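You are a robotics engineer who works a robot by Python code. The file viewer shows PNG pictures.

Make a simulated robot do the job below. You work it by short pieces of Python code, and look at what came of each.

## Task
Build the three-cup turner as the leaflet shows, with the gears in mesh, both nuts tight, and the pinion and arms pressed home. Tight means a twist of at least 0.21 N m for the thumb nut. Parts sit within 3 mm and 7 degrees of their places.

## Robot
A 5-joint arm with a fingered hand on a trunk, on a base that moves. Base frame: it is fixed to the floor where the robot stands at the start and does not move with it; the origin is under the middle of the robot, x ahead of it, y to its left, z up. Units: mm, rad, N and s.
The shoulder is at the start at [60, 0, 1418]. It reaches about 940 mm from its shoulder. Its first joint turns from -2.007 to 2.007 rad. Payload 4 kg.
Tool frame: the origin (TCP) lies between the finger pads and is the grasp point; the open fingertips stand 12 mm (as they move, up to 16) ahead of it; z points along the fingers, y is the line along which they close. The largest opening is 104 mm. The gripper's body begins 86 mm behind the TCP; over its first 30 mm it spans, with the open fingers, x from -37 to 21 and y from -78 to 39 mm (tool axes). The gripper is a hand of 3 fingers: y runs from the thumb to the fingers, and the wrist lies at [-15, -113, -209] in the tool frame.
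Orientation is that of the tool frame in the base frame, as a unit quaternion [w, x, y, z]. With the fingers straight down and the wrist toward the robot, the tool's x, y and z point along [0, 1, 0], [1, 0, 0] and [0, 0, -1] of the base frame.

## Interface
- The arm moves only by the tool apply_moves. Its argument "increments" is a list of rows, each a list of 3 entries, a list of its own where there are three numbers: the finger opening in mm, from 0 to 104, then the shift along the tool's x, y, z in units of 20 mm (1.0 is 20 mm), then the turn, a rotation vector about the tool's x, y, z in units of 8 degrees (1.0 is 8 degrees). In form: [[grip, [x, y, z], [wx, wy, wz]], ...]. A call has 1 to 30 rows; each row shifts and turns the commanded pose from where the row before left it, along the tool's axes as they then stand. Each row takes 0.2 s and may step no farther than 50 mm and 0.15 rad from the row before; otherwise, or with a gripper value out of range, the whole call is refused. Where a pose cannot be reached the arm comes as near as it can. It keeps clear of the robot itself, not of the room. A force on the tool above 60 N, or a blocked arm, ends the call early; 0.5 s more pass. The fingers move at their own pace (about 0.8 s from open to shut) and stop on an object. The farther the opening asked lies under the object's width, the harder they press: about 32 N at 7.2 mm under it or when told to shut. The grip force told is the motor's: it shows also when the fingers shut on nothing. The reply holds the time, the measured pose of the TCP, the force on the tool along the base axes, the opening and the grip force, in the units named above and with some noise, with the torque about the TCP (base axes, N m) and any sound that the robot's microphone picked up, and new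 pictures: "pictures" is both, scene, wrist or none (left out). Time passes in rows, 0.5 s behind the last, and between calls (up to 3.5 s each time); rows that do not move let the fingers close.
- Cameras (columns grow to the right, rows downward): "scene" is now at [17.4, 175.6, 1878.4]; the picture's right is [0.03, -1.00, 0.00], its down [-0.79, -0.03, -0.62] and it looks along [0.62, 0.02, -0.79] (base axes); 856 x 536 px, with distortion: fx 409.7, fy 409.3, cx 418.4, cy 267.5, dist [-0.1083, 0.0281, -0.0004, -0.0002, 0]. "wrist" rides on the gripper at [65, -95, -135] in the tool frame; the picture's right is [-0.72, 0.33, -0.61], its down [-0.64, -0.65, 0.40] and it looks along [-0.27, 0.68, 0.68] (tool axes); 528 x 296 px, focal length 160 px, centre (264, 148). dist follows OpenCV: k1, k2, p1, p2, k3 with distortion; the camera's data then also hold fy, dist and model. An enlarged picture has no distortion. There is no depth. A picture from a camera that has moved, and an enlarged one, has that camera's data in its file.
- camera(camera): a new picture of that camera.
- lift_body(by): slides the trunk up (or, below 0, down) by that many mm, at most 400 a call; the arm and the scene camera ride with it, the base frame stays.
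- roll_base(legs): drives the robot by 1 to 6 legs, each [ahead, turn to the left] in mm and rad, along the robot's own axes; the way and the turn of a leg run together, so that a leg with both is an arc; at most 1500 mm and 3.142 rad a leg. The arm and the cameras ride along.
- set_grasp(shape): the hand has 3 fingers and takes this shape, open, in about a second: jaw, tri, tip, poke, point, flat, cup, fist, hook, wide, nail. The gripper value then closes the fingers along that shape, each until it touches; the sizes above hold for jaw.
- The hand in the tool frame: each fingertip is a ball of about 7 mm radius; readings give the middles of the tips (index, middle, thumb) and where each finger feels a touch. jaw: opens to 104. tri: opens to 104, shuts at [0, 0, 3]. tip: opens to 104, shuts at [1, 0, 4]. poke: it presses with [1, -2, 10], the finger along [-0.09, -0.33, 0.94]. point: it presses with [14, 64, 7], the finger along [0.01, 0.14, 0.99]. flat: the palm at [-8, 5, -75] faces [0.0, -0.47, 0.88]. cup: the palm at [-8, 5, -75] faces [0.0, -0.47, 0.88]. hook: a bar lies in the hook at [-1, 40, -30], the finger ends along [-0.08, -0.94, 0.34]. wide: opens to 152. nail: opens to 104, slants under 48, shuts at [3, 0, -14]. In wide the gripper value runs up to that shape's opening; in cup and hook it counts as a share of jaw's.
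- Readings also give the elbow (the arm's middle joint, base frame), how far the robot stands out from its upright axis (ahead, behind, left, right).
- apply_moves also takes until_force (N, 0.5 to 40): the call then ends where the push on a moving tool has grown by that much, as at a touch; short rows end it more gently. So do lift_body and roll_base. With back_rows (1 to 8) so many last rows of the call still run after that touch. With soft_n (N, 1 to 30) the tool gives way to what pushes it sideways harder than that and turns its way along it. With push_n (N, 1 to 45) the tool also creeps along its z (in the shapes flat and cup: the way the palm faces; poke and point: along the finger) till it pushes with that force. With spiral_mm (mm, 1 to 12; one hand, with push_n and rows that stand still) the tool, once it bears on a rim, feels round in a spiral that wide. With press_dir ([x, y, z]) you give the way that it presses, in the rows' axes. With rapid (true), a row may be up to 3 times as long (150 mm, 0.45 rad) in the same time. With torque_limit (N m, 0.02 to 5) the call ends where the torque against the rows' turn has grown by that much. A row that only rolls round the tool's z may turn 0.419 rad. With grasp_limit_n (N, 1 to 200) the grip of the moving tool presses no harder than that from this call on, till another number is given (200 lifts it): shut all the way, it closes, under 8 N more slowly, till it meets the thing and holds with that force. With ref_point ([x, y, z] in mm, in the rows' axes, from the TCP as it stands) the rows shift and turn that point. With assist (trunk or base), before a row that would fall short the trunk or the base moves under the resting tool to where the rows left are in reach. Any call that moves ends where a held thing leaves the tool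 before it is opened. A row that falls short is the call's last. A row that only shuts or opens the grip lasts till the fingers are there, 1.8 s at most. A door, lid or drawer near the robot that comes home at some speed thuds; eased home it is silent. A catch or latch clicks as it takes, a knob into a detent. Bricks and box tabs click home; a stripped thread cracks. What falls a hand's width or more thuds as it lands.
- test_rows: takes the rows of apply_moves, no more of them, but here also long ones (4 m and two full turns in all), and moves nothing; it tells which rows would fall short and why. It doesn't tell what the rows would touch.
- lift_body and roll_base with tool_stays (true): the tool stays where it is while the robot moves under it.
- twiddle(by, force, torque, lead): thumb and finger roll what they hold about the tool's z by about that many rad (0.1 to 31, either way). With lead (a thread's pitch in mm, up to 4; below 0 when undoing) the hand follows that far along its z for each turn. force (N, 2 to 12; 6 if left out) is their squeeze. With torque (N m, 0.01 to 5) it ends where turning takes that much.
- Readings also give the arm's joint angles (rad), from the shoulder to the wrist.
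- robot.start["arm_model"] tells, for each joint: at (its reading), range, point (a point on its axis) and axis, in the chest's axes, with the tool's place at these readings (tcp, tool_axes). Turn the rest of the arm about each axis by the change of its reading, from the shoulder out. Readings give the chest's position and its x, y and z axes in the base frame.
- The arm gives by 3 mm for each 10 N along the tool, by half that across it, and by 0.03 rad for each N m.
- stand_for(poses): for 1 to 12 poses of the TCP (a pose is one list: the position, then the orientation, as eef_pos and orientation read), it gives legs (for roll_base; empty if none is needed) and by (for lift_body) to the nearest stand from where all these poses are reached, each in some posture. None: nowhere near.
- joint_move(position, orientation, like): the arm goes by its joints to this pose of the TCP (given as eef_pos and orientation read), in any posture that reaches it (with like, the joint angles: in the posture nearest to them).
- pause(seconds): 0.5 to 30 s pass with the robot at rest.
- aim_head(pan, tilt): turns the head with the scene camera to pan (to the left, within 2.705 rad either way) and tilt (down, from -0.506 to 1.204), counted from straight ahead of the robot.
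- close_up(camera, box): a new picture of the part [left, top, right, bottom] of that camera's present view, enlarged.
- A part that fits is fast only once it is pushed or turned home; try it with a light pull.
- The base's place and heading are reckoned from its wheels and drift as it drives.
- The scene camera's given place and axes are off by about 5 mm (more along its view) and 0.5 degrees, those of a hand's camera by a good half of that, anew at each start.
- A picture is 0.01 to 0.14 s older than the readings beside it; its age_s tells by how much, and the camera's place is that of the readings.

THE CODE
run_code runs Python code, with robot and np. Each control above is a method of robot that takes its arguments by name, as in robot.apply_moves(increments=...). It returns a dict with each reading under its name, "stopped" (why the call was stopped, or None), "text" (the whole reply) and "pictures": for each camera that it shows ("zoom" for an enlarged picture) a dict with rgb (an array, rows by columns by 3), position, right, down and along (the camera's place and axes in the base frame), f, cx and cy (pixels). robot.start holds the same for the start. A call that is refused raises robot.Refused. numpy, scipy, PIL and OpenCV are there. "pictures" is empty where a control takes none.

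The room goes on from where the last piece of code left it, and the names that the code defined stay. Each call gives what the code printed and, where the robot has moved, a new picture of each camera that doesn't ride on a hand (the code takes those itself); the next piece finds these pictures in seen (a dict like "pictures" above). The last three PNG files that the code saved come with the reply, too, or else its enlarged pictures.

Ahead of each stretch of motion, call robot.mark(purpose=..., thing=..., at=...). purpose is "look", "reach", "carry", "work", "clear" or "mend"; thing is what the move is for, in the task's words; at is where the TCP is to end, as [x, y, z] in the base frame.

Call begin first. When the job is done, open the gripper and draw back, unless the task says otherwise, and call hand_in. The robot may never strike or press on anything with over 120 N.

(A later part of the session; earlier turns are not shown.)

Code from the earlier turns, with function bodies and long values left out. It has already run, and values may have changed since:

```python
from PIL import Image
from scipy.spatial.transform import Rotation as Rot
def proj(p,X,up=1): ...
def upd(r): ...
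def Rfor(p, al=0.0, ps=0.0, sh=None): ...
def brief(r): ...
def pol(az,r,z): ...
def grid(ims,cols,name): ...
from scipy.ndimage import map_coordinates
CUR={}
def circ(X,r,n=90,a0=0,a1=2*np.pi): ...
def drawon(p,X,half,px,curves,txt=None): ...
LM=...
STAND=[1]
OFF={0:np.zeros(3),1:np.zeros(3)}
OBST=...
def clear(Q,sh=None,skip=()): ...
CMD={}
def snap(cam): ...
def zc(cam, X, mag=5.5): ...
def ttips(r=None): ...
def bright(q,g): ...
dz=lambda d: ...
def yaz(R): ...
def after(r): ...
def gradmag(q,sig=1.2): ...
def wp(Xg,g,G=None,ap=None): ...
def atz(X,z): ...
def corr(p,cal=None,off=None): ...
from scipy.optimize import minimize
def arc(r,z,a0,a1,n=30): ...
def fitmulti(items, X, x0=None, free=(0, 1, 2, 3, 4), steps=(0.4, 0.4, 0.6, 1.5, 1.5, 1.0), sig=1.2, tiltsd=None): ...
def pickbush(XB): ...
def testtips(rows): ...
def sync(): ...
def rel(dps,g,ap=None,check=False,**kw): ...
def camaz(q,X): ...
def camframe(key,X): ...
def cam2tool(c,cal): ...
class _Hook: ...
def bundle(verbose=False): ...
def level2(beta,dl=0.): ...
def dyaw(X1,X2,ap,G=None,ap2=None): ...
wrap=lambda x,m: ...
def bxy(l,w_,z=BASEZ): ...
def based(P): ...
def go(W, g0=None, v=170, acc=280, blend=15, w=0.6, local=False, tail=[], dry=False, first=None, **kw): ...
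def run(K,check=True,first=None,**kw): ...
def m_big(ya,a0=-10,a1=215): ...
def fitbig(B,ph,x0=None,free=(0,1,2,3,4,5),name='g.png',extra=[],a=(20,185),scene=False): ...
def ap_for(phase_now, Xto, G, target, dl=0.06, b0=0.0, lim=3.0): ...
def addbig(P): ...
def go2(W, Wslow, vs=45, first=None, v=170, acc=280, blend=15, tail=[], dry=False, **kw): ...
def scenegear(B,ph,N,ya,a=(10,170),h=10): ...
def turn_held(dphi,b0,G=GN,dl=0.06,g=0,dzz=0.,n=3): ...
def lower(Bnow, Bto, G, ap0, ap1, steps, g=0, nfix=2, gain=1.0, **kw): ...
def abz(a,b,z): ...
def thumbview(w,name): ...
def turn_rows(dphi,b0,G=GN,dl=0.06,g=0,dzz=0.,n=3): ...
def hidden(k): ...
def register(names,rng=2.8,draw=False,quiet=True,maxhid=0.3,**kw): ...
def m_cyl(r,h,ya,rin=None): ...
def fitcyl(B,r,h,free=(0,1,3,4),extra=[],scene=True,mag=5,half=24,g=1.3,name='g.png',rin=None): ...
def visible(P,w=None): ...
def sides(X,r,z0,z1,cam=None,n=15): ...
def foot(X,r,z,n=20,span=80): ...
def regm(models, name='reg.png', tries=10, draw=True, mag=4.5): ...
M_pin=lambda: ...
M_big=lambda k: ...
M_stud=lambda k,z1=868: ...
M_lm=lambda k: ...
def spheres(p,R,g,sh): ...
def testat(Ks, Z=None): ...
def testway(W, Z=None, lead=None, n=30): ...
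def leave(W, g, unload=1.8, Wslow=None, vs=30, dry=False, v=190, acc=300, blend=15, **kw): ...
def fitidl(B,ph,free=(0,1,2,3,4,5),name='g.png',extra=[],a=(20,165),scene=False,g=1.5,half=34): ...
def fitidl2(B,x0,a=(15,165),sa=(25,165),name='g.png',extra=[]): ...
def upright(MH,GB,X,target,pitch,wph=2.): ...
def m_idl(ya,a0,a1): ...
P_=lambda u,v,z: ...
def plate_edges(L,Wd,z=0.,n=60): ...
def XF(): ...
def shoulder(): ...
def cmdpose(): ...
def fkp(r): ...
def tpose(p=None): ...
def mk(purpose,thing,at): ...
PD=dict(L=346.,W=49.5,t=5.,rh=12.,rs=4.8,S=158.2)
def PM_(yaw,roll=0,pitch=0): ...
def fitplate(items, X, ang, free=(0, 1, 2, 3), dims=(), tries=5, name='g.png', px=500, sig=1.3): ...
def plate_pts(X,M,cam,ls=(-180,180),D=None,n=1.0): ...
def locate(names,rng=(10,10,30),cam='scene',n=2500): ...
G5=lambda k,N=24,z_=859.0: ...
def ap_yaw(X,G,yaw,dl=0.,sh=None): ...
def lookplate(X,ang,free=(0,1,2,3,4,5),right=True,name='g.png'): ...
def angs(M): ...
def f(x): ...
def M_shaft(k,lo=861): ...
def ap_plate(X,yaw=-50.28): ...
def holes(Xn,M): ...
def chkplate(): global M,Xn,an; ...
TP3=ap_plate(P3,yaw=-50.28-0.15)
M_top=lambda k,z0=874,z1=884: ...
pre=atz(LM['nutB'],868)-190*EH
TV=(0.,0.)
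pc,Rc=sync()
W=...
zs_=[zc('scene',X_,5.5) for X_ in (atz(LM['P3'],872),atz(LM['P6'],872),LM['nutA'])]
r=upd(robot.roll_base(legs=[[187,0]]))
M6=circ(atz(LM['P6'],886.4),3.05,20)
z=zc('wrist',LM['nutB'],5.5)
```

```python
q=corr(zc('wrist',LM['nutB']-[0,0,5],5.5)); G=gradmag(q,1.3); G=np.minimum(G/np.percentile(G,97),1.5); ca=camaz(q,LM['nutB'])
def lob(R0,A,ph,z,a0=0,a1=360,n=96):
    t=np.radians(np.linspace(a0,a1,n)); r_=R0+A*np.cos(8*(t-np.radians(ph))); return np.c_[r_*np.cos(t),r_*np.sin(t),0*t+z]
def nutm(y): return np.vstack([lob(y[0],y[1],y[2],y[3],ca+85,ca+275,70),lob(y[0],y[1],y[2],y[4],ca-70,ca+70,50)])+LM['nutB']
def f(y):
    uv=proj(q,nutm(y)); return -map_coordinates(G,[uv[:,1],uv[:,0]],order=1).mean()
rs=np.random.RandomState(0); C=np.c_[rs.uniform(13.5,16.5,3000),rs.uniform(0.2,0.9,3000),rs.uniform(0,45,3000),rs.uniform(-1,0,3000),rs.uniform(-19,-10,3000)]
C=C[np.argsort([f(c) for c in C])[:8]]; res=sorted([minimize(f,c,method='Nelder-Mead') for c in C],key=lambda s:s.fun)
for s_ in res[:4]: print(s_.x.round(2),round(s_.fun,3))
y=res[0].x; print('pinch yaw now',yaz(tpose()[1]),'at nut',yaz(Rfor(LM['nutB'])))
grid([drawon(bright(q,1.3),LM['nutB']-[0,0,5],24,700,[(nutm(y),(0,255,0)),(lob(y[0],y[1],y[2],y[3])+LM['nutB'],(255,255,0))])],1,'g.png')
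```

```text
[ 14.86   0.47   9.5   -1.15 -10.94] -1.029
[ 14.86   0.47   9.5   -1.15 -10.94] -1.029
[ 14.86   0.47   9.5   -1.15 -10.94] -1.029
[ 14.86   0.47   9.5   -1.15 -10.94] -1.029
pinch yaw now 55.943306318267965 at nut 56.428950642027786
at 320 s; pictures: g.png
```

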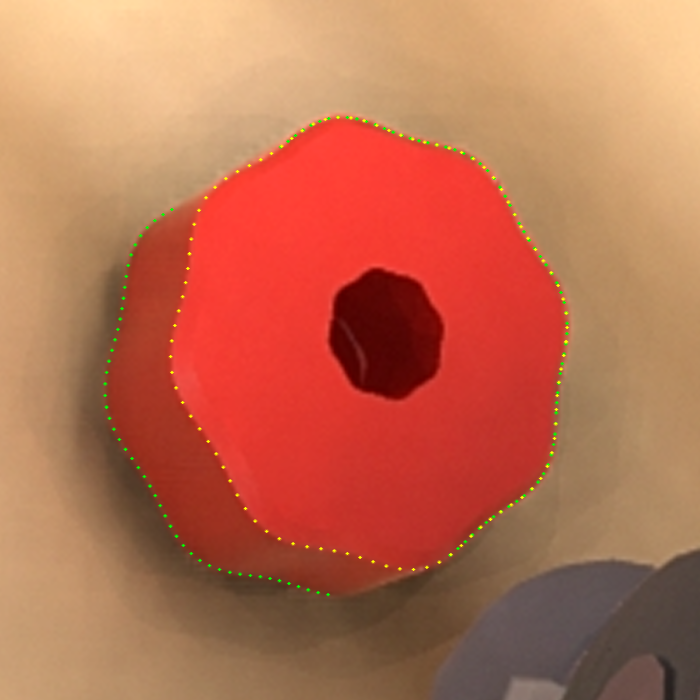

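```python
GU=np.array([0.3,-0.2,3.0]); XN=LM['nutB']-[0,0,5.9]
r=go2([wp(XN+dz(22),45,G=GU,ap=TV)],wp(XN,42,G=GU,ap=TV),vs=35,v=120,acc=250)
def m_nut(ph,ca): return np.vstack([lob(14.86,0.47,ph,-1.15,ca+85,ca+275,60),lob(14.86,0.47,ph,-10.9,ca-70,ca+70,40),lob(4.2,0.13,ph,0,n=32)])
def fitnut(X,ph,free=(0,1,2,5),name='g.png',tiltsd=None):
    q=corr(zc('wrist',X-[0,0,5],5.5)); ca=camaz(q,X); P=m_nut(ph,ca)+X
    # points behind the finger tips are left out
    p,R=tpose(); c=q['position']; keep=np.ones(len(P),bool)
    tp=ttips()
    for t_,e_ in((tp[0],[0,18,-20]),(tp[2],[0,-20,-16])):
        for s_ in np.linspace(0,1.6,8):
            b=t_+R@np.array(e_)*s_; u=(P-c)/np.linalg.norm(P-c,axis=1)[:,None]; a_=u@(b-c); d=np.linalg.norm(b-c-u*a_[:,None],axis=1); keep&=~((d<8.5+2*s_)&(a_<np.linalg.norm(P-c,axis=1)))
    x,Ps,sc=fitmulti([(q,lambda d:m_nut(ph+d,ca)[keep])],X,free=free,steps=(0.5,0.5,0.5,1.5,1.5,3),tiltsd=tiltsd)
    Xo=X+x[:3]; Mx=Rot.from_rotvec(np.radians([x[3],x[4],0])).as_matrix(); B=Xo-17.2*Mx[:,2]
    print('nut top',Xo.round(2),'tilt',x[3:5].round(1),'phase',round(ph+x[5],1),'score',round(sc,2),'| top in tool',(R.T@(Xo-p)).round(2),'foot in tool',(R.T@(B-p)).round(2))
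    grid([drawon(bright(q,1.3),X-[0,0,5],28,700,[(Ps[0],(0,255,0))])],1,name); return Xo,Mx,ph+x[5]
Xo,Mx,phn=fitnut(LM['nutB'],9.5,free=(0,1,2,5))
```

```text
8 ({'table': (27.8, 7, 0), 'nutB': (4.3, 7, 15)}, 430, 466)
{'clock': 322.2, 'eef_pos': [574.2, 382.6, 813.2], 'contact_force': [-0.1, 0.6, 0.1], 'ft_torque': [0.01, 0.01, 0.01], 'opening': 42.1, 'gripper_force': 0.1, 'fingertips': [[-0.4, 27.6, 4.2], [-9.2, -3.9, -47.3], [0.9, -30.1, 3.2]], 'joint angles': [-0.003, 1.389, 0.0, 1.895, 0.0, -0.791, 0.0], 'chest position': [319.3, -48.2, 1356.0], 'stopped': None}
  > joints allow a turn about the tool's z of: [0.0, 0.0]
   seen [579.78 377.78 814.07] fk [582.19 377.79 815.35] cmd [580.64 377.42 813.84] tilt [-0.7 -1.   0. ]
nut top [579.25 377.53 817.88] tilt [0. 0.] phase 9.5 score 1.29 | top in tool [ 0.3  -0.51 -3.81] foot in tool [ 0.32 -0.51 13.39]
at 322 s; pictures: scene, g.png
```

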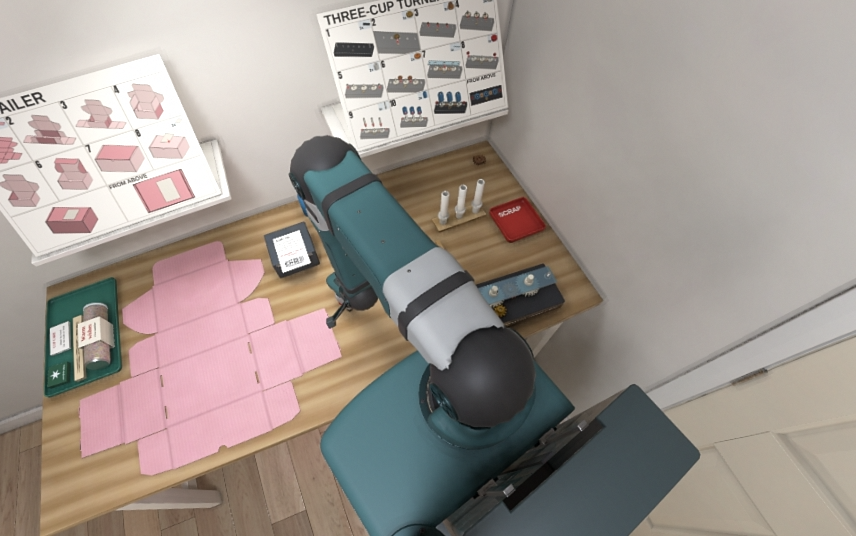

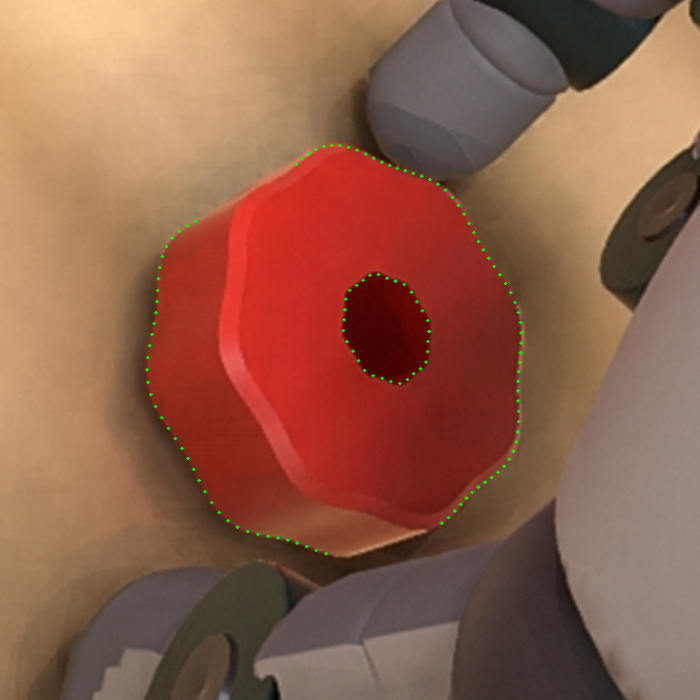

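```python
r=rel([[0,0,0]],0,grasp_limit_n=9); print(r.get('touch'))
Xo,Mx,phn=fitnut(Xo,phn,free=(0,1,2,5)); p,R=tpose(); GF=R.T@(Xo-17.2*Mx[:,2]-p); OBST.pop('nutB',None)
mk('carry','thumb nut',atz(LM['P0'],898))
pc,Rc=sync()
r=go2([list(pc+dz(45))+[0,0,0],list(pol(42,330,912))+[0,0,0],wp(atz(LM['P0'],903),0,G=GF,ap=TV)],wp(atz(LM['P0'],892.5),0,G=GF,ap=TV),vs=25,v=170,acc=260,blend=18); print(r.get('touch'))
Image.fromarray(CUR['wrist']['rgb']).resize((1056,592)).save('w.png')
```

```text
{'clock': 323.7, 'eef_pos': [574.0, 382.4, 813.2], 'contact_force': [0.4, 0.4, 0.7], 'ft_torque': [0.0, -0.02, 0.03], 'opening': 25.7, 'gripper_force': 9.9, 'fingertips': [[0.7, 17.5, 3.3], [-9.4, -3.1, -52.0], [0.9, -22.8, 3.0]], 'joint angles': [-0.003, 1.389, 0.0, 1.895, 0.0, -0.791, 0.0], 'chest position': [319.2, -48.2, 1356.0], 'stopped': None}
  > mean force: [-0.06, 0.13, 0.05]
  > touch: [[-0.9, 12.6, 3.8], -, [0.4, -15.2, 2.8]]
  > joints allow a turn about the tool's z of: [0.0, 0.0]
[[-0.9, 12.6, 3.8], None, [0.4, -15.2, 2.8]]
nut top [579.17 375.95 817.6 ] tilt [0. 0.] phase 7.0 score 1.15 | top in tool [-0.49 -1.62 -3.54] foot in tool [-0.47 -1.62 13.66]
16 ({'table': (32.2, 0, 15), 'P0': (11.3, 15, 15), 'gP1': (41.4, 15, 0), 'plate': (22.5, 15, 0)}, 290, 463)
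{'clock': 327.2, 'eef_pos': [608.8, 136.4, 906.5], 'contact_force': [-0.2, -0.7, -0.7], 'ft_torque': [0.0, -0.01, 0.01], 'opening': 24.6, 'gripper_force': 9.4, 'fingertips': [[0.0, 17.4, 5.0], [-9.1, -2.7, -58.0], [0.9, -22.8, 3.0]], 'joint angles': [0.576, 1.22, 0.0, 2.478, 0.0, -1.204, -0.003], 'chest position': [319.2, -48.2, 1356.0], 'stopped': None}
  > touch: [[-1.3, 12.9, 4.6], -, [-0.4, -16.3, 3.9]]
  > joints allow a turn about the tool's z of: [0.0, 0.0]
   seen [609.61 130.23 906.14] fk [610.96 129.98 907.62] cmd [610.39 130.96 906.16] tilt [-2.9  0.2 -3.2]
[[-1.3, 12.9, 4.6], None, [-0.4, -16.3, 3.9]]
at 327 s; pictures: scene, g.png, w.png
```

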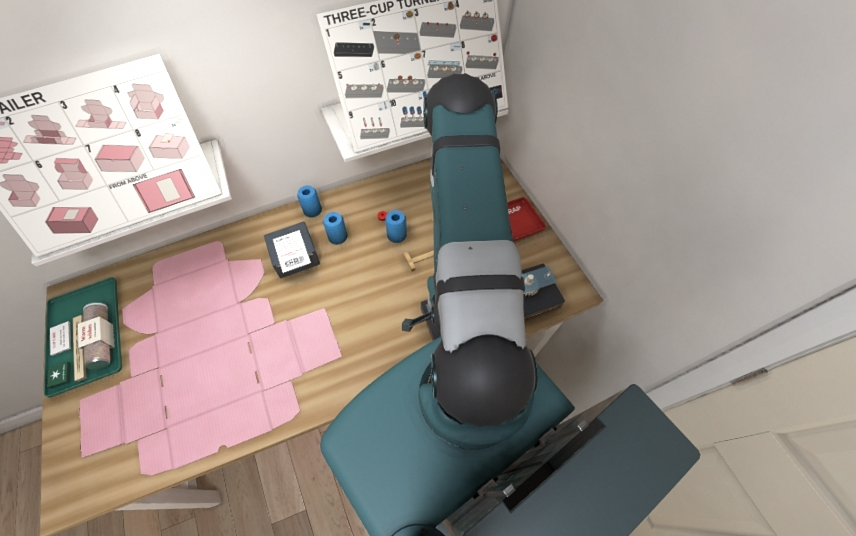

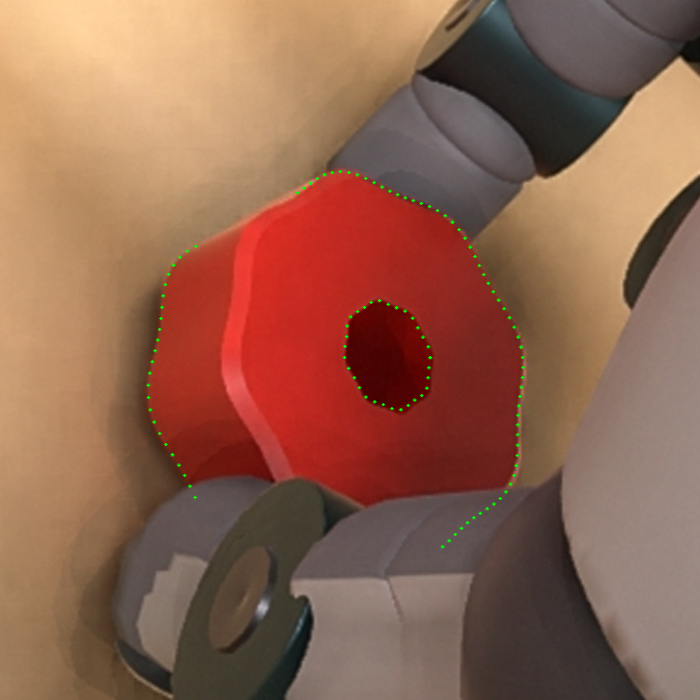

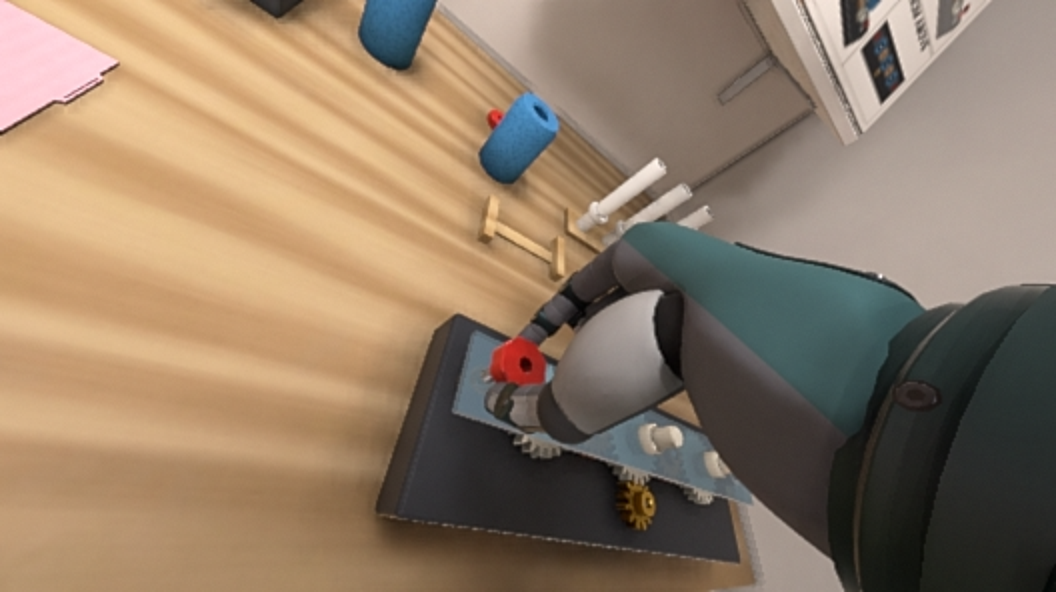

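```python
PLC=np.array([710.06,8.6,872.39]); PLM=PM_(-50.35)
def M_plate(l0,l1,w=None):
    c=corr(CUR['wrist'])['position']; cc=PLM.T@(c-PLC); out=[]
    for s_ in(-1,1):
        l=np.linspace(max(l0,-171),min(l1,171),30); out.append(np.c_[l,0*l+s_*PD['W']/2,0*l-(PD['t'] if s_*cc[1]>25 else 0)])
        if l0<s_*173<l1: w_=np.linspace(-23,23,24); out.append(np.c_[0*w_+s_*PD['L']/2,w_,0*w_-(PD['t'] if s_*cc[0]>173 else 0)])
    return visible(PLC+np.vstack(out)@PLM.T)
def unhide(P,X,r_=17):
    # leaves out what a held thing at X covers
    c=corr(CUR['wrist'])['position']; u=(P-c)/np.linalg.norm(P-c,axis=1)[:,None]; a_=u@(X-c); return P[np.linalg.norm(X-c-u*a_[:,None],axis=1)>r_]
p,R=tpose(); Xh=p+R@[0,-1.6,2]
def M_sh(k): 
    X=atz(LM[k],0); a=camaz(corr(CUR['wrist']),LM[k]); return visible(np.vstack([sides(LM[k],11,874,880,n=8),sides(LM[k],7.5,883,897),X+arc(6.9,899.3,a+110,a+250,14)]))
regm([unhide(M_plate(-180,-130),Xh),M_plate(-90,10),M_pin(),M_sh('P3'),unhide(M_top('P0',873,880),Xh,16)])
p,R=tpose(); Xo,Mx,phn=fitnut(p+R@(GF-[0,0,17.2]),phn-30,free=(0,1,2,3,4,5),tiltsd=3)
print('foot - stud',(Xo-17.2*Mx[:,2]-atz(LM['P0'],886.4)).round(2))
```

```text
jig [-0.51 -0.29 -0.27  0.18  0.86  3.34] [1.07 0.6  0.93 0.59 0.73]
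nut top [607.3  128.39 910.2 ] tilt [ 0.3 -0.6] phase -26.8 score 1.19 | top in tool [-0.65 -2.34 -4.32] foot in tool [-0.61 -2.11 12.88]
foot - stud [-1.63 -1.42  6.6 ]
at 327 s; pictures: reg.png, g.png
```

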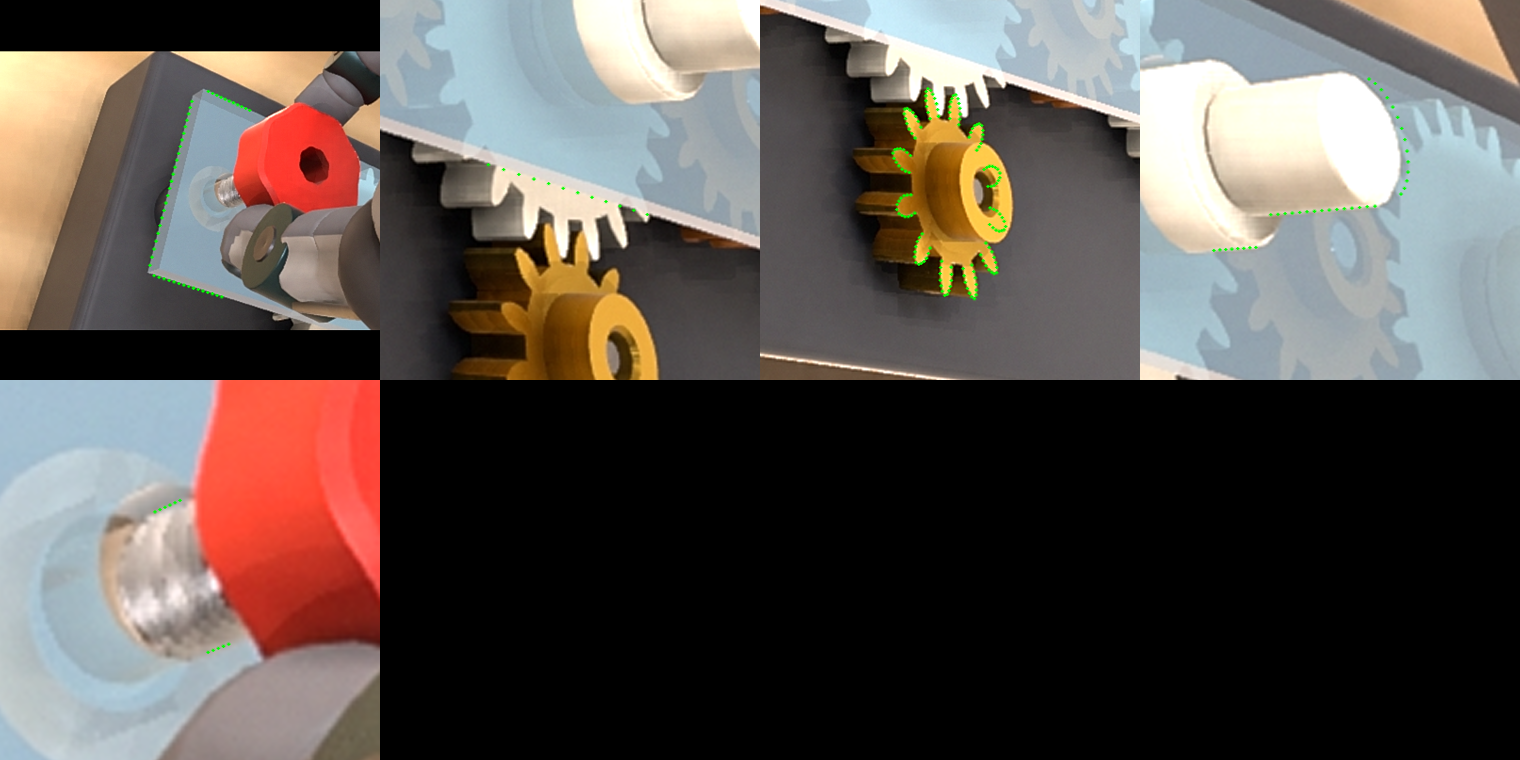

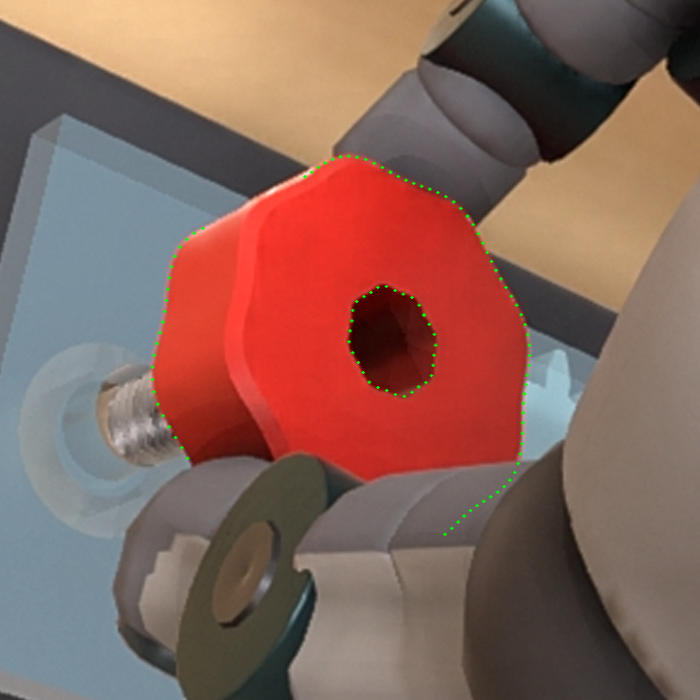

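```python
GF=np.array([-0.75,-1.8,13.4]); p,R=tpose(); B=p+R@GF; print(B-atz(LM['P0'],886.4))
r=lower(B,LM['P0'],GF,TV,TV,[1.5,1.5,1.5,1.5,1.2,1.2,1.2,1.2,1,1],g=0,nfix=2,gain=0.45,until_force=3.5); print(r.get('touch'))
def regP0():
    p,R=tpose(); Xh=p+R@[0,-1.6,2]; regm([unhide(M_plate(-180,-130),Xh),M_plate(-90,10),M_pin(),M_sh('P3')])
regP0(); p,R=tpose(); Xo,Mx,phn=fitnut(p+R@(GF-[0,0,17.2]),phn,free=(0,1,2,3,4,5),tiltsd=3)
print('foot - stud',(Xo-17.2*Mx[:,2]-atz(LM['P0'],886.4)).round(2))
```

```text
[-1.284 -1.42   6.081]
{'clock': 329.6, 'eef_pos': [607.9, 138.5, 893.3], 'contact_force': [0.7, -1.6, -0.4], 'ft_torque': [0.0, -0.03, 0.01], 'opening': 24.6, 'gripper_force': 9.1, 'fingertips': [[0.0, 17.4, 5.0], [-9.1, -2.7, -58.0], [0.9, -22.8, 3.0]], 'joint angles': [0.571, 1.26, 0.0, 2.443, 0.0, -1.21, 0.002], 'chest position': [319.2, -48.3, 1356.0], 'stopped': None}
  > touch: [[-0.8, 12.9, 3.6], -, [-0.8, -16.1, 3.1]]
  > joints allow a turn about the tool's z of: [0.0, 0.0]
   seen [609.34 131.66 894.61] fk [611.76 132.05 895.25] cmd [611.17 131.84 893.78] tilt [ 0.3 -0.1 -1.5]
[[-0.8, 12.9, 3.6], None, [-0.8, -16.1, 3.1]]
  jig [ 0.28 -0.14 -0.97  1.23  0.12  3.02] [1.11 0.74 0.92 0.78]
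nut top [607.9  129.97 897.88] tilt [ 0.2 -0.5] phase -26.7 score 1.22 | top in tool [-0.67 -2.25 -4.28] foot in tool [-0.69 -2.11 12.92]
foot - stud [-1.06  0.16 -5.71]
at 330 s; pictures: scene, reg.png, g.png
```

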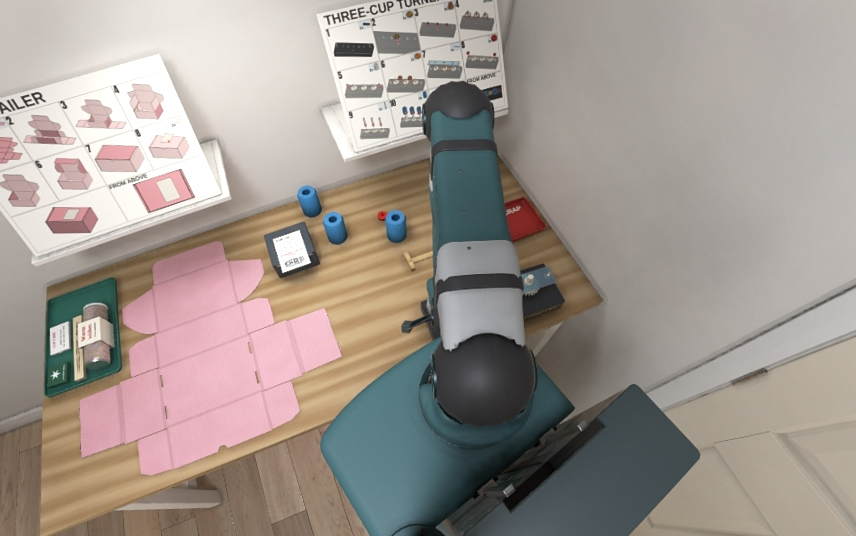

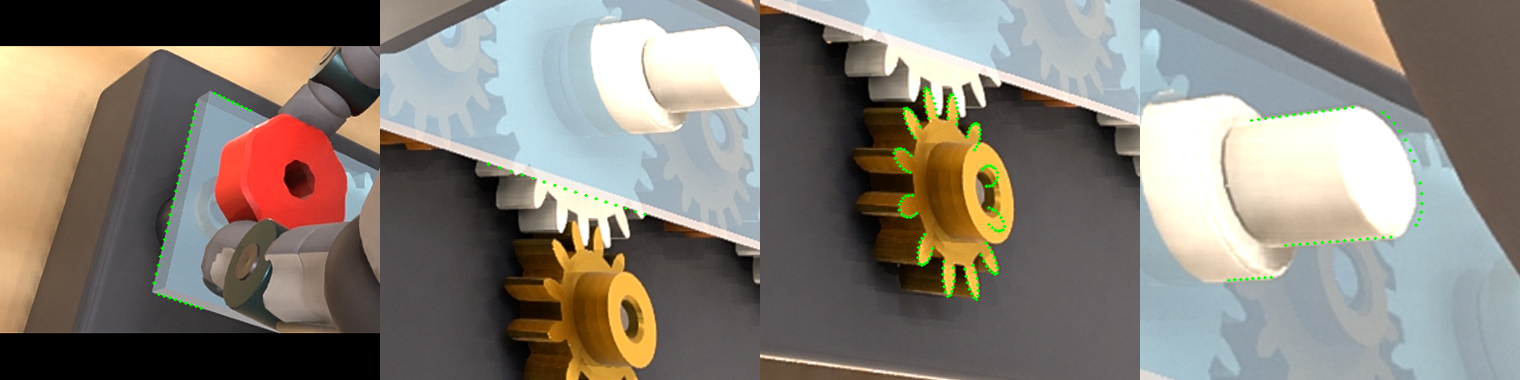

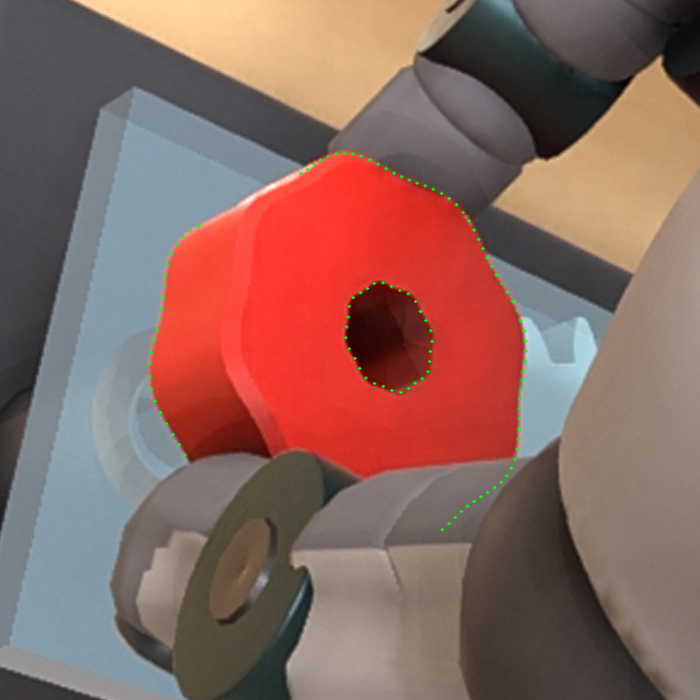

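```python
r=lower(B,B,GF,TV,TV,[1,1,1,1,1,1,1,1],g=0,nfix=2,gain=0,until_force=3); print(r.get('touch'))
regP0(); p,R=tpose(); Xo,Mx,phn=fitnut(p+R@(GF-[0,0,17.2]),phn,free=(0,1,2,3,4,5),tiltsd=3)
print('foot - stud',(Xo-17.2*Mx[:,2]-atz(LM['P0'],886.4)).round(2))
```

```text
{'clock': 331.2, 'eef_pos': [608.7, 137.8, 890.4], 'contact_force': [-1.0, 1.4, 0.7], 'ft_torque': [0.03, 0.03, 0.02], 'opening': 24.3, 'gripper_force': 8.8, 'fingertips': [[0.1, 17.2, 3.6], [-9.1, -2.7, -58.0], [-0.2, -22.2, 2.8]], 'joint angles': [0.572, 1.272, 0.0, 2.431, 0.0, -1.21, 0.0], 'chest position': [319.0, -48.3, 1356.0], 'stopped': "stopped in row 5: the force on the tool changed by as much as was asked; the commanded pose now lies on the row's line, as far along as the tool got"}
  > touch: [[-1.6, 12.7, 4.2], -, [0.5, -15.5, 3.1]]
  > joints allow a turn about the tool's z of: [0.0, 0.0]
  > stopped in row 5: the force on the tool changed by as much as was asked; the commanded pose now lies on the row's line, as far along as the tool got
   seen [610.69 130.24 888.84] fk [612.52 132.04 891.27] cmd [611.12 131.84 885.83] tilt [-2.2 -0.8 -2.2]
[[-1.6, 12.7, 4.2], None, [0.5, -15.5, 3.1]]
  jig [0.14 1.08 0.03 0.5  1.18 1.89] [1.12 0.76 0.93 0.92]
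nut top [609.19 129.63 893.03] tilt [-0.2 -0.5] phase -25.7 score 1.22 | top in tool [-0.88 -2.21 -4.16] foot in tool [-0.96 -2.08 13.04]
foot - stud [  0.24  -0.3  -10.57]
at 331 s; pictures: scene, reg.png, g.png
```

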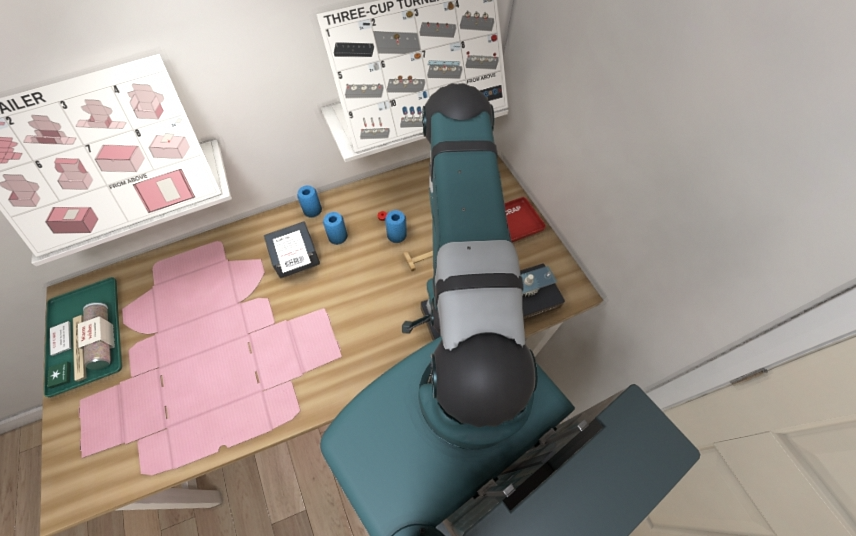

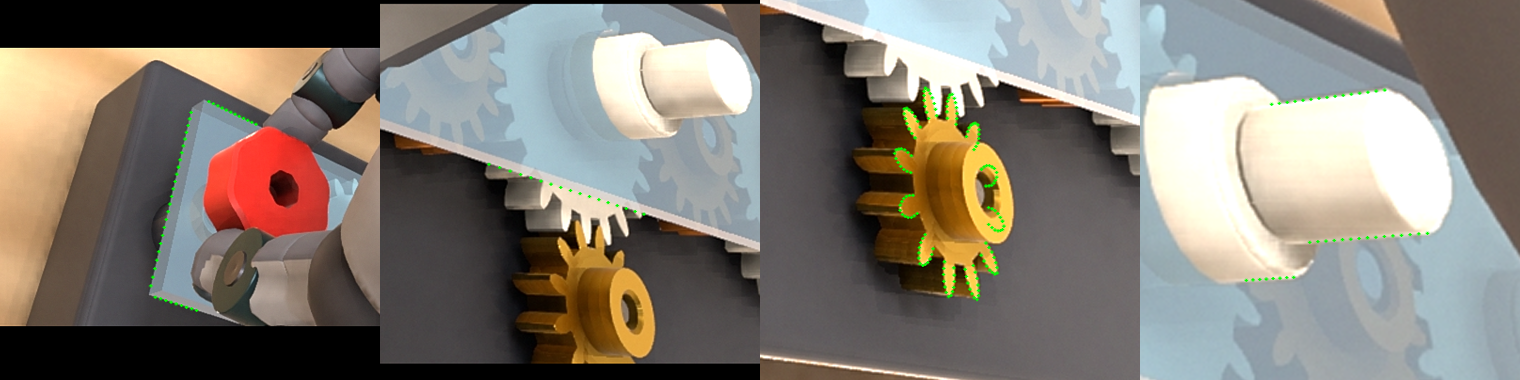

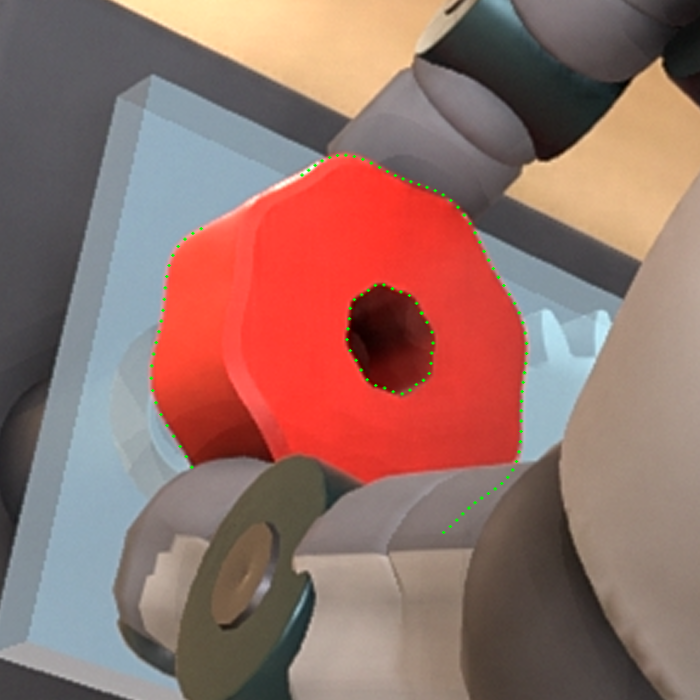

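```python
mk('work','thumb nut',atz(LM['P0'],886))
r=upd(robot.twiddle(by=24,force=9,torque=0.28,lead=1.25)); after(r); print(r['text'])
regP0(); p,R=tpose(); print(p); Xo,Mx,phn=fitnut(atz(LM['P0'],890),phn,free=(0,1,2,3,4,5),tiltsd=3)
```

```text
clock: 390.5
eef_pos: [609.4, 138.5, 885.0]
orientation: [0.001, 0.539, 0.842, 0.001]
contact_force: [-0.3, 0.0, -0.2]
ft_torque: [0.0, 0.01, -0.01]
opening: 35.6
gripper_force: 0.1
shape: tip
fingertips: [[0.3, 22.0, 3.5], [-8.6, -3.2, -50.9], [-0.1, -25.9, 2.8]]
joint angles: [0.574, 1.286, 0.0, 2.419, 0.0, -1.21, -0.002]
elbow: [656.1, 142.7, 1416.0]
trunk travel left (down, up): [-868.0, 122.0]
robot x, y, heading: [320.1, -46.2, 1.005]
stands out: [425.0, 286.0, 326.0, 326.0]
chest position: [319.2, -48.3, 1356.0]
chest axes: [[0.537, 0.8436, 0.0], [-0.8436, 0.537, 0.0], [0.0, 0.0, 1.0]]
head pan, tilt: [-0.62, 1.051]
fingers rolled: 20.647
strokes: 30
  jig [-0.53 -0.41 -0.9  -0.06 -0.3   2.1 ] [1.08 0.8  0.92 0.93]
[611.754 131.242 885.043]
nut top [609.05 129.57 888.44] tilt [ 0.3 -0.5] phase -28.9 score 1.33 | top in tool [-0.45 -3.14 -3.4 ] foot in tool [-0.43 -2.98 13.8 ]
at 390 s; pictures: scene, reg.png, g.png
```

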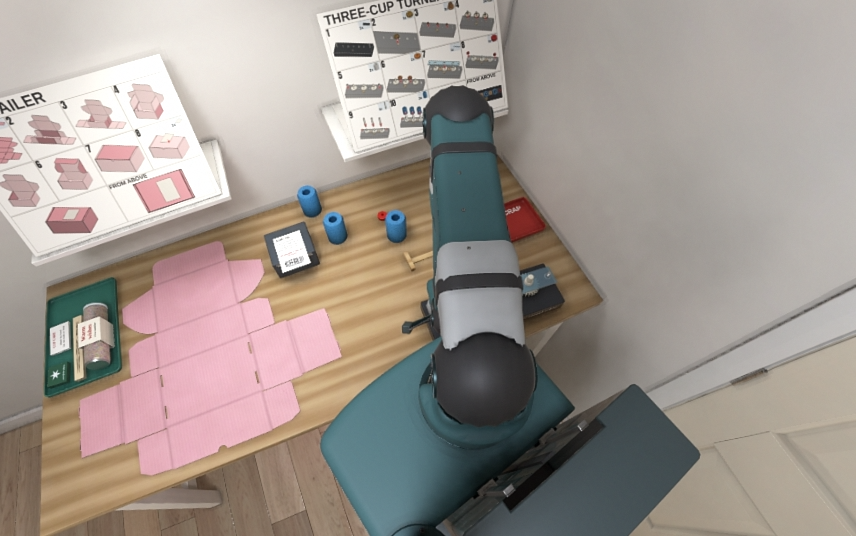

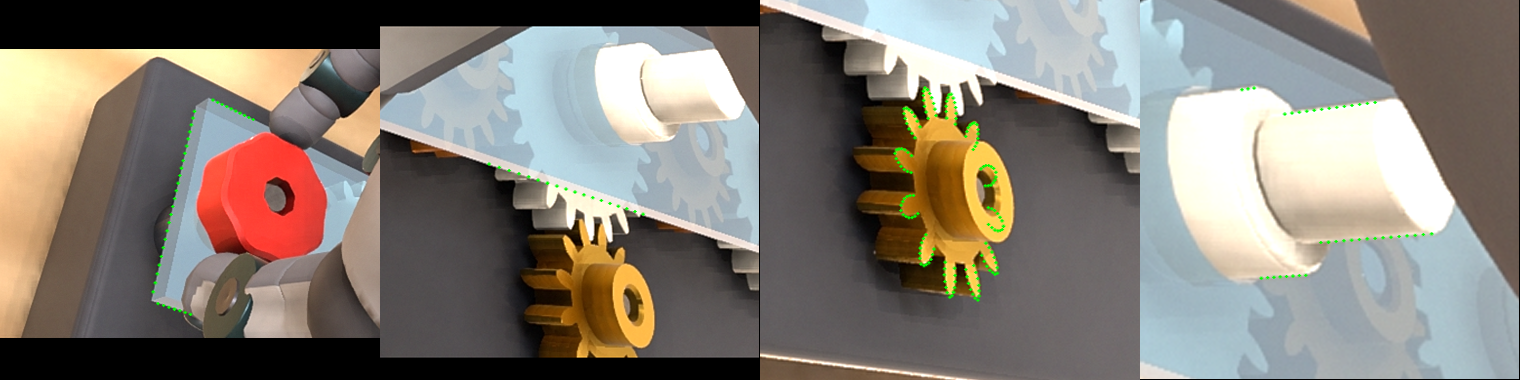

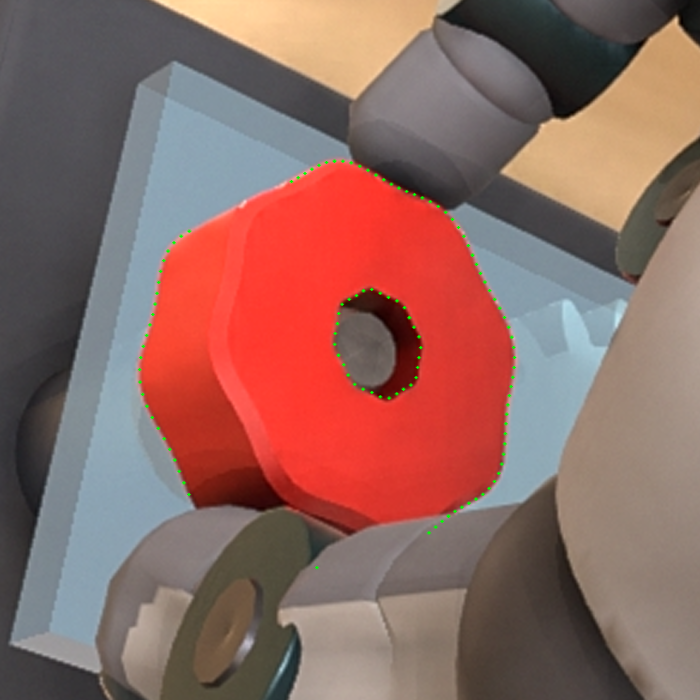

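```python
r=upd(robot.twiddle(by=8,force=9,torque=0.28,lead=1.25)); after(r); print(r['text'])
regP0(); p,R=tpose(); print(p); Xo,Mx,phn=fitnut(atz(LM['P0'],888.4),phn,free=(0,1,2,3,4,5),tiltsd=3)
```

```text
clock: 402.7
eef_pos: [608.7, 137.3, 881.3]
orientation: [0.0, 0.538, 0.843, 0.001]
contact_force: [-0.1, -2.3, 3.7]
mean force: [0.61, -1.06, 3.8]
ft_torque: [0.0, 0.02, 0.05]
opening: 37.8
gripper_force: 9.1
shape: tip
fingertips: [[-0.4, 25.4, 3.4], [-9.4, -3.8, -58.1], [-0.8, -24.6, 3.9]]
touch: [[-3.8, 26.0, 10.3], -, [2.2, -27.3, 10.9]]
joint angles: [0.572, 1.299, 0.0, 2.412, 0.0, -1.215, -0.002]
elbow: [655.4, 143.3, 1410.5]
trunk travel left (down, up): [-868.0, 122.0]
robot x, y, heading: [320.1, -46.2, 1.005]
stands out: [426.0, 286.0, 326.0, 326.0]
chest position: [319.2, -48.5, 1356.0]
chest axes: [[0.537, 0.8436, 0.0002], [-0.8436, 0.537, 0.0001], [0.0, -0.0002, 1.0]]
head pan, tilt: [-0.62, 1.051]
fingers rolled: 0.855
strokes: 2
stopped: the wrist has no room to roll
  jig [-0.1  -0.61 -0.14 -0.33 -0.89  2.41] [1.06 0.83 0.93 0.98]
[610.737 131.232 881.265]
nut top [608.99 129.67 888.46] tilt [-0.  -0.3] phase -53.0 score 1.31 | top in tool [-0.74 -2.22 -7.19] foot in tool [-0.76 -2.15 10.01]
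at 403 s; pictures: scene, reg.png, g.png
```

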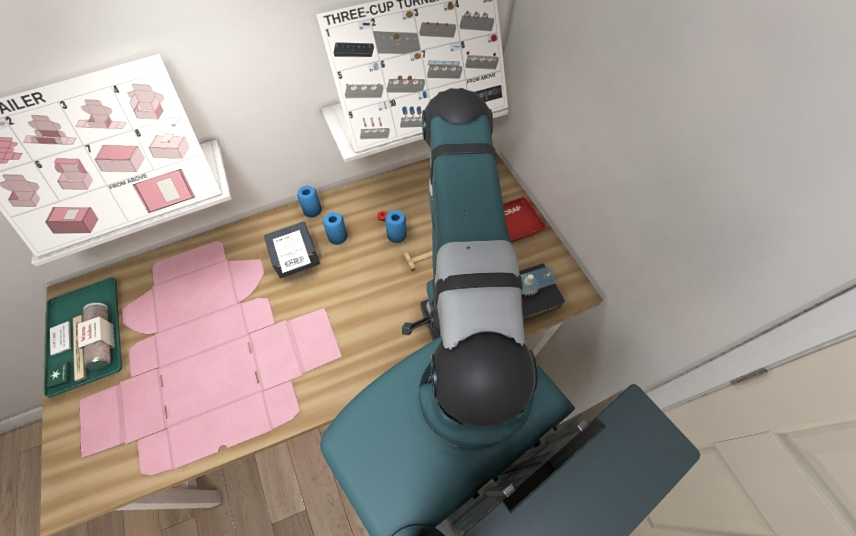

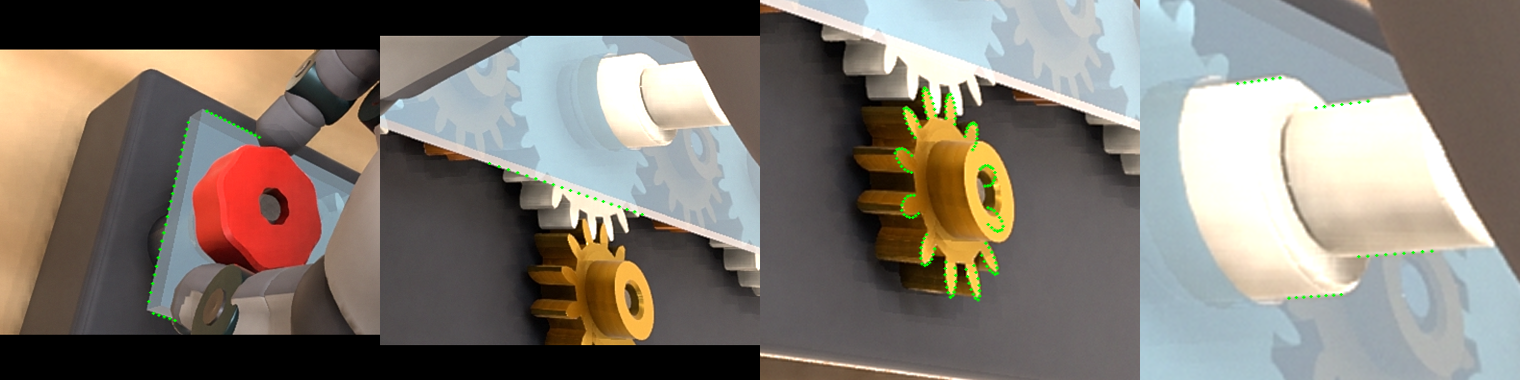

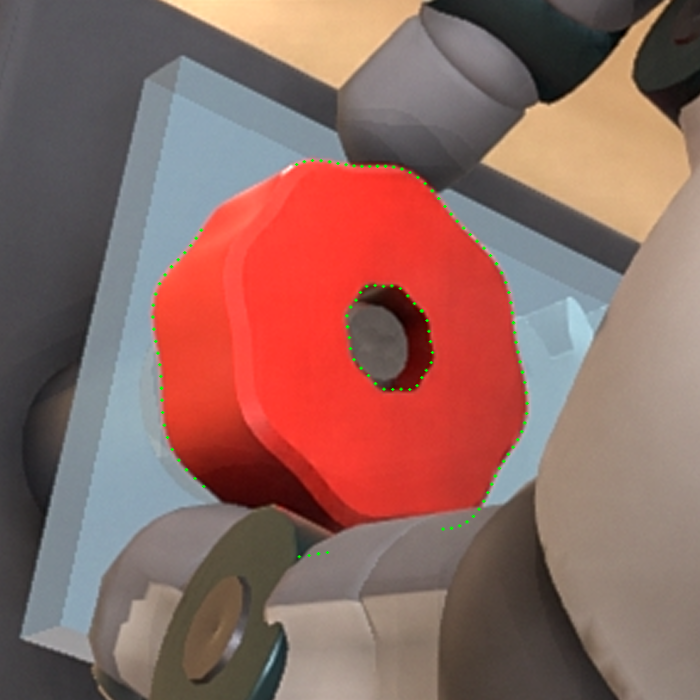

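```python
CMD['g']=38; GW=np.array([-0.2,-1.6,3.0]); XW=np.array([609.05,129.75,883.0])
A0=ap_yaw(XW,GW,45.,dl=0.0); print(np.degrees(A0), sync()[0])
pc,Rc=sync(); K=[list(pc+dz(3.5))+[0,0,40]]+[wp(XW+dz(0.6*(1-t)),40,G=GW,ap=ap_yaw(XW,GW,25+20*t)) for t in (0.12,0.38,0.66,0.9,1)]
print(clear(np.array(K)))
r=run(K); TL=A0; print(r.get('touch'))
regP0(); p,R=tpose(); print(p); Xo,Mx,phn=fitnut(atz(LM['P0'],888.4),phn,free=(0,1,2,5)); print('head centre in tool',(R.T@(Xo-dz(5.7)-p)).round(2), 'pinch yaw',yaz(R))
```

```text
[  2.35  -23.215] [611.004 132.521 882.148]
({'P0': (12.7, 0, 15), 'base': (27.8, 0, 0), 'gP1': (27.2, 0, 0), 'plate': (1.9, 0, 15)}, 314, 316)
{'clock': 404.2, 'eef_pos': [607.9, 137.5, 884.9], 'contact_force': [-0.5, 0.3, -0.1], 'ft_torque': [0.0, -0.03, -0.02], 'opening': 39.7, 'gripper_force': 0.0, 'fingertips': [[-0.5, 25.7, 3.4], [-8.6, -3.1, -48.0], [0.2, -28.3, 2.7]], 'joint angles': [0.522, 1.311, 0.0, 2.423, 0.0, -1.281, -0.408], 'chest position': [319.2, -48.2, 1356.0], 'stopped': None}
  > joints allow a turn about the tool's z of: [0.0, 0.0]
   seen [610.38 131.55 886.35] fk [611.02 130.61 885.86] cmd [609.51 131.55 885.85] tilt [-2.4 -0.9 -1. ]
None
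  jig [-1.   -0.88 -1.57  2.55 -1.22  1.22] [1.01 0.85 1.01 0.99]
[609.437 130.706 884.696]
nut top [608.07 129.76 889.66] tilt [0. 0.] phase -53.4 score 1.38 | top in tool [-0.96 -1.62 -4.88] foot in tool [ 3.36 -1.65 11.77]
head centre in tool [ 0.47 -1.63  0.63] pinch yaw 45.01215923281681
at 404 s; pictures: scene, reg.png, g.png
```

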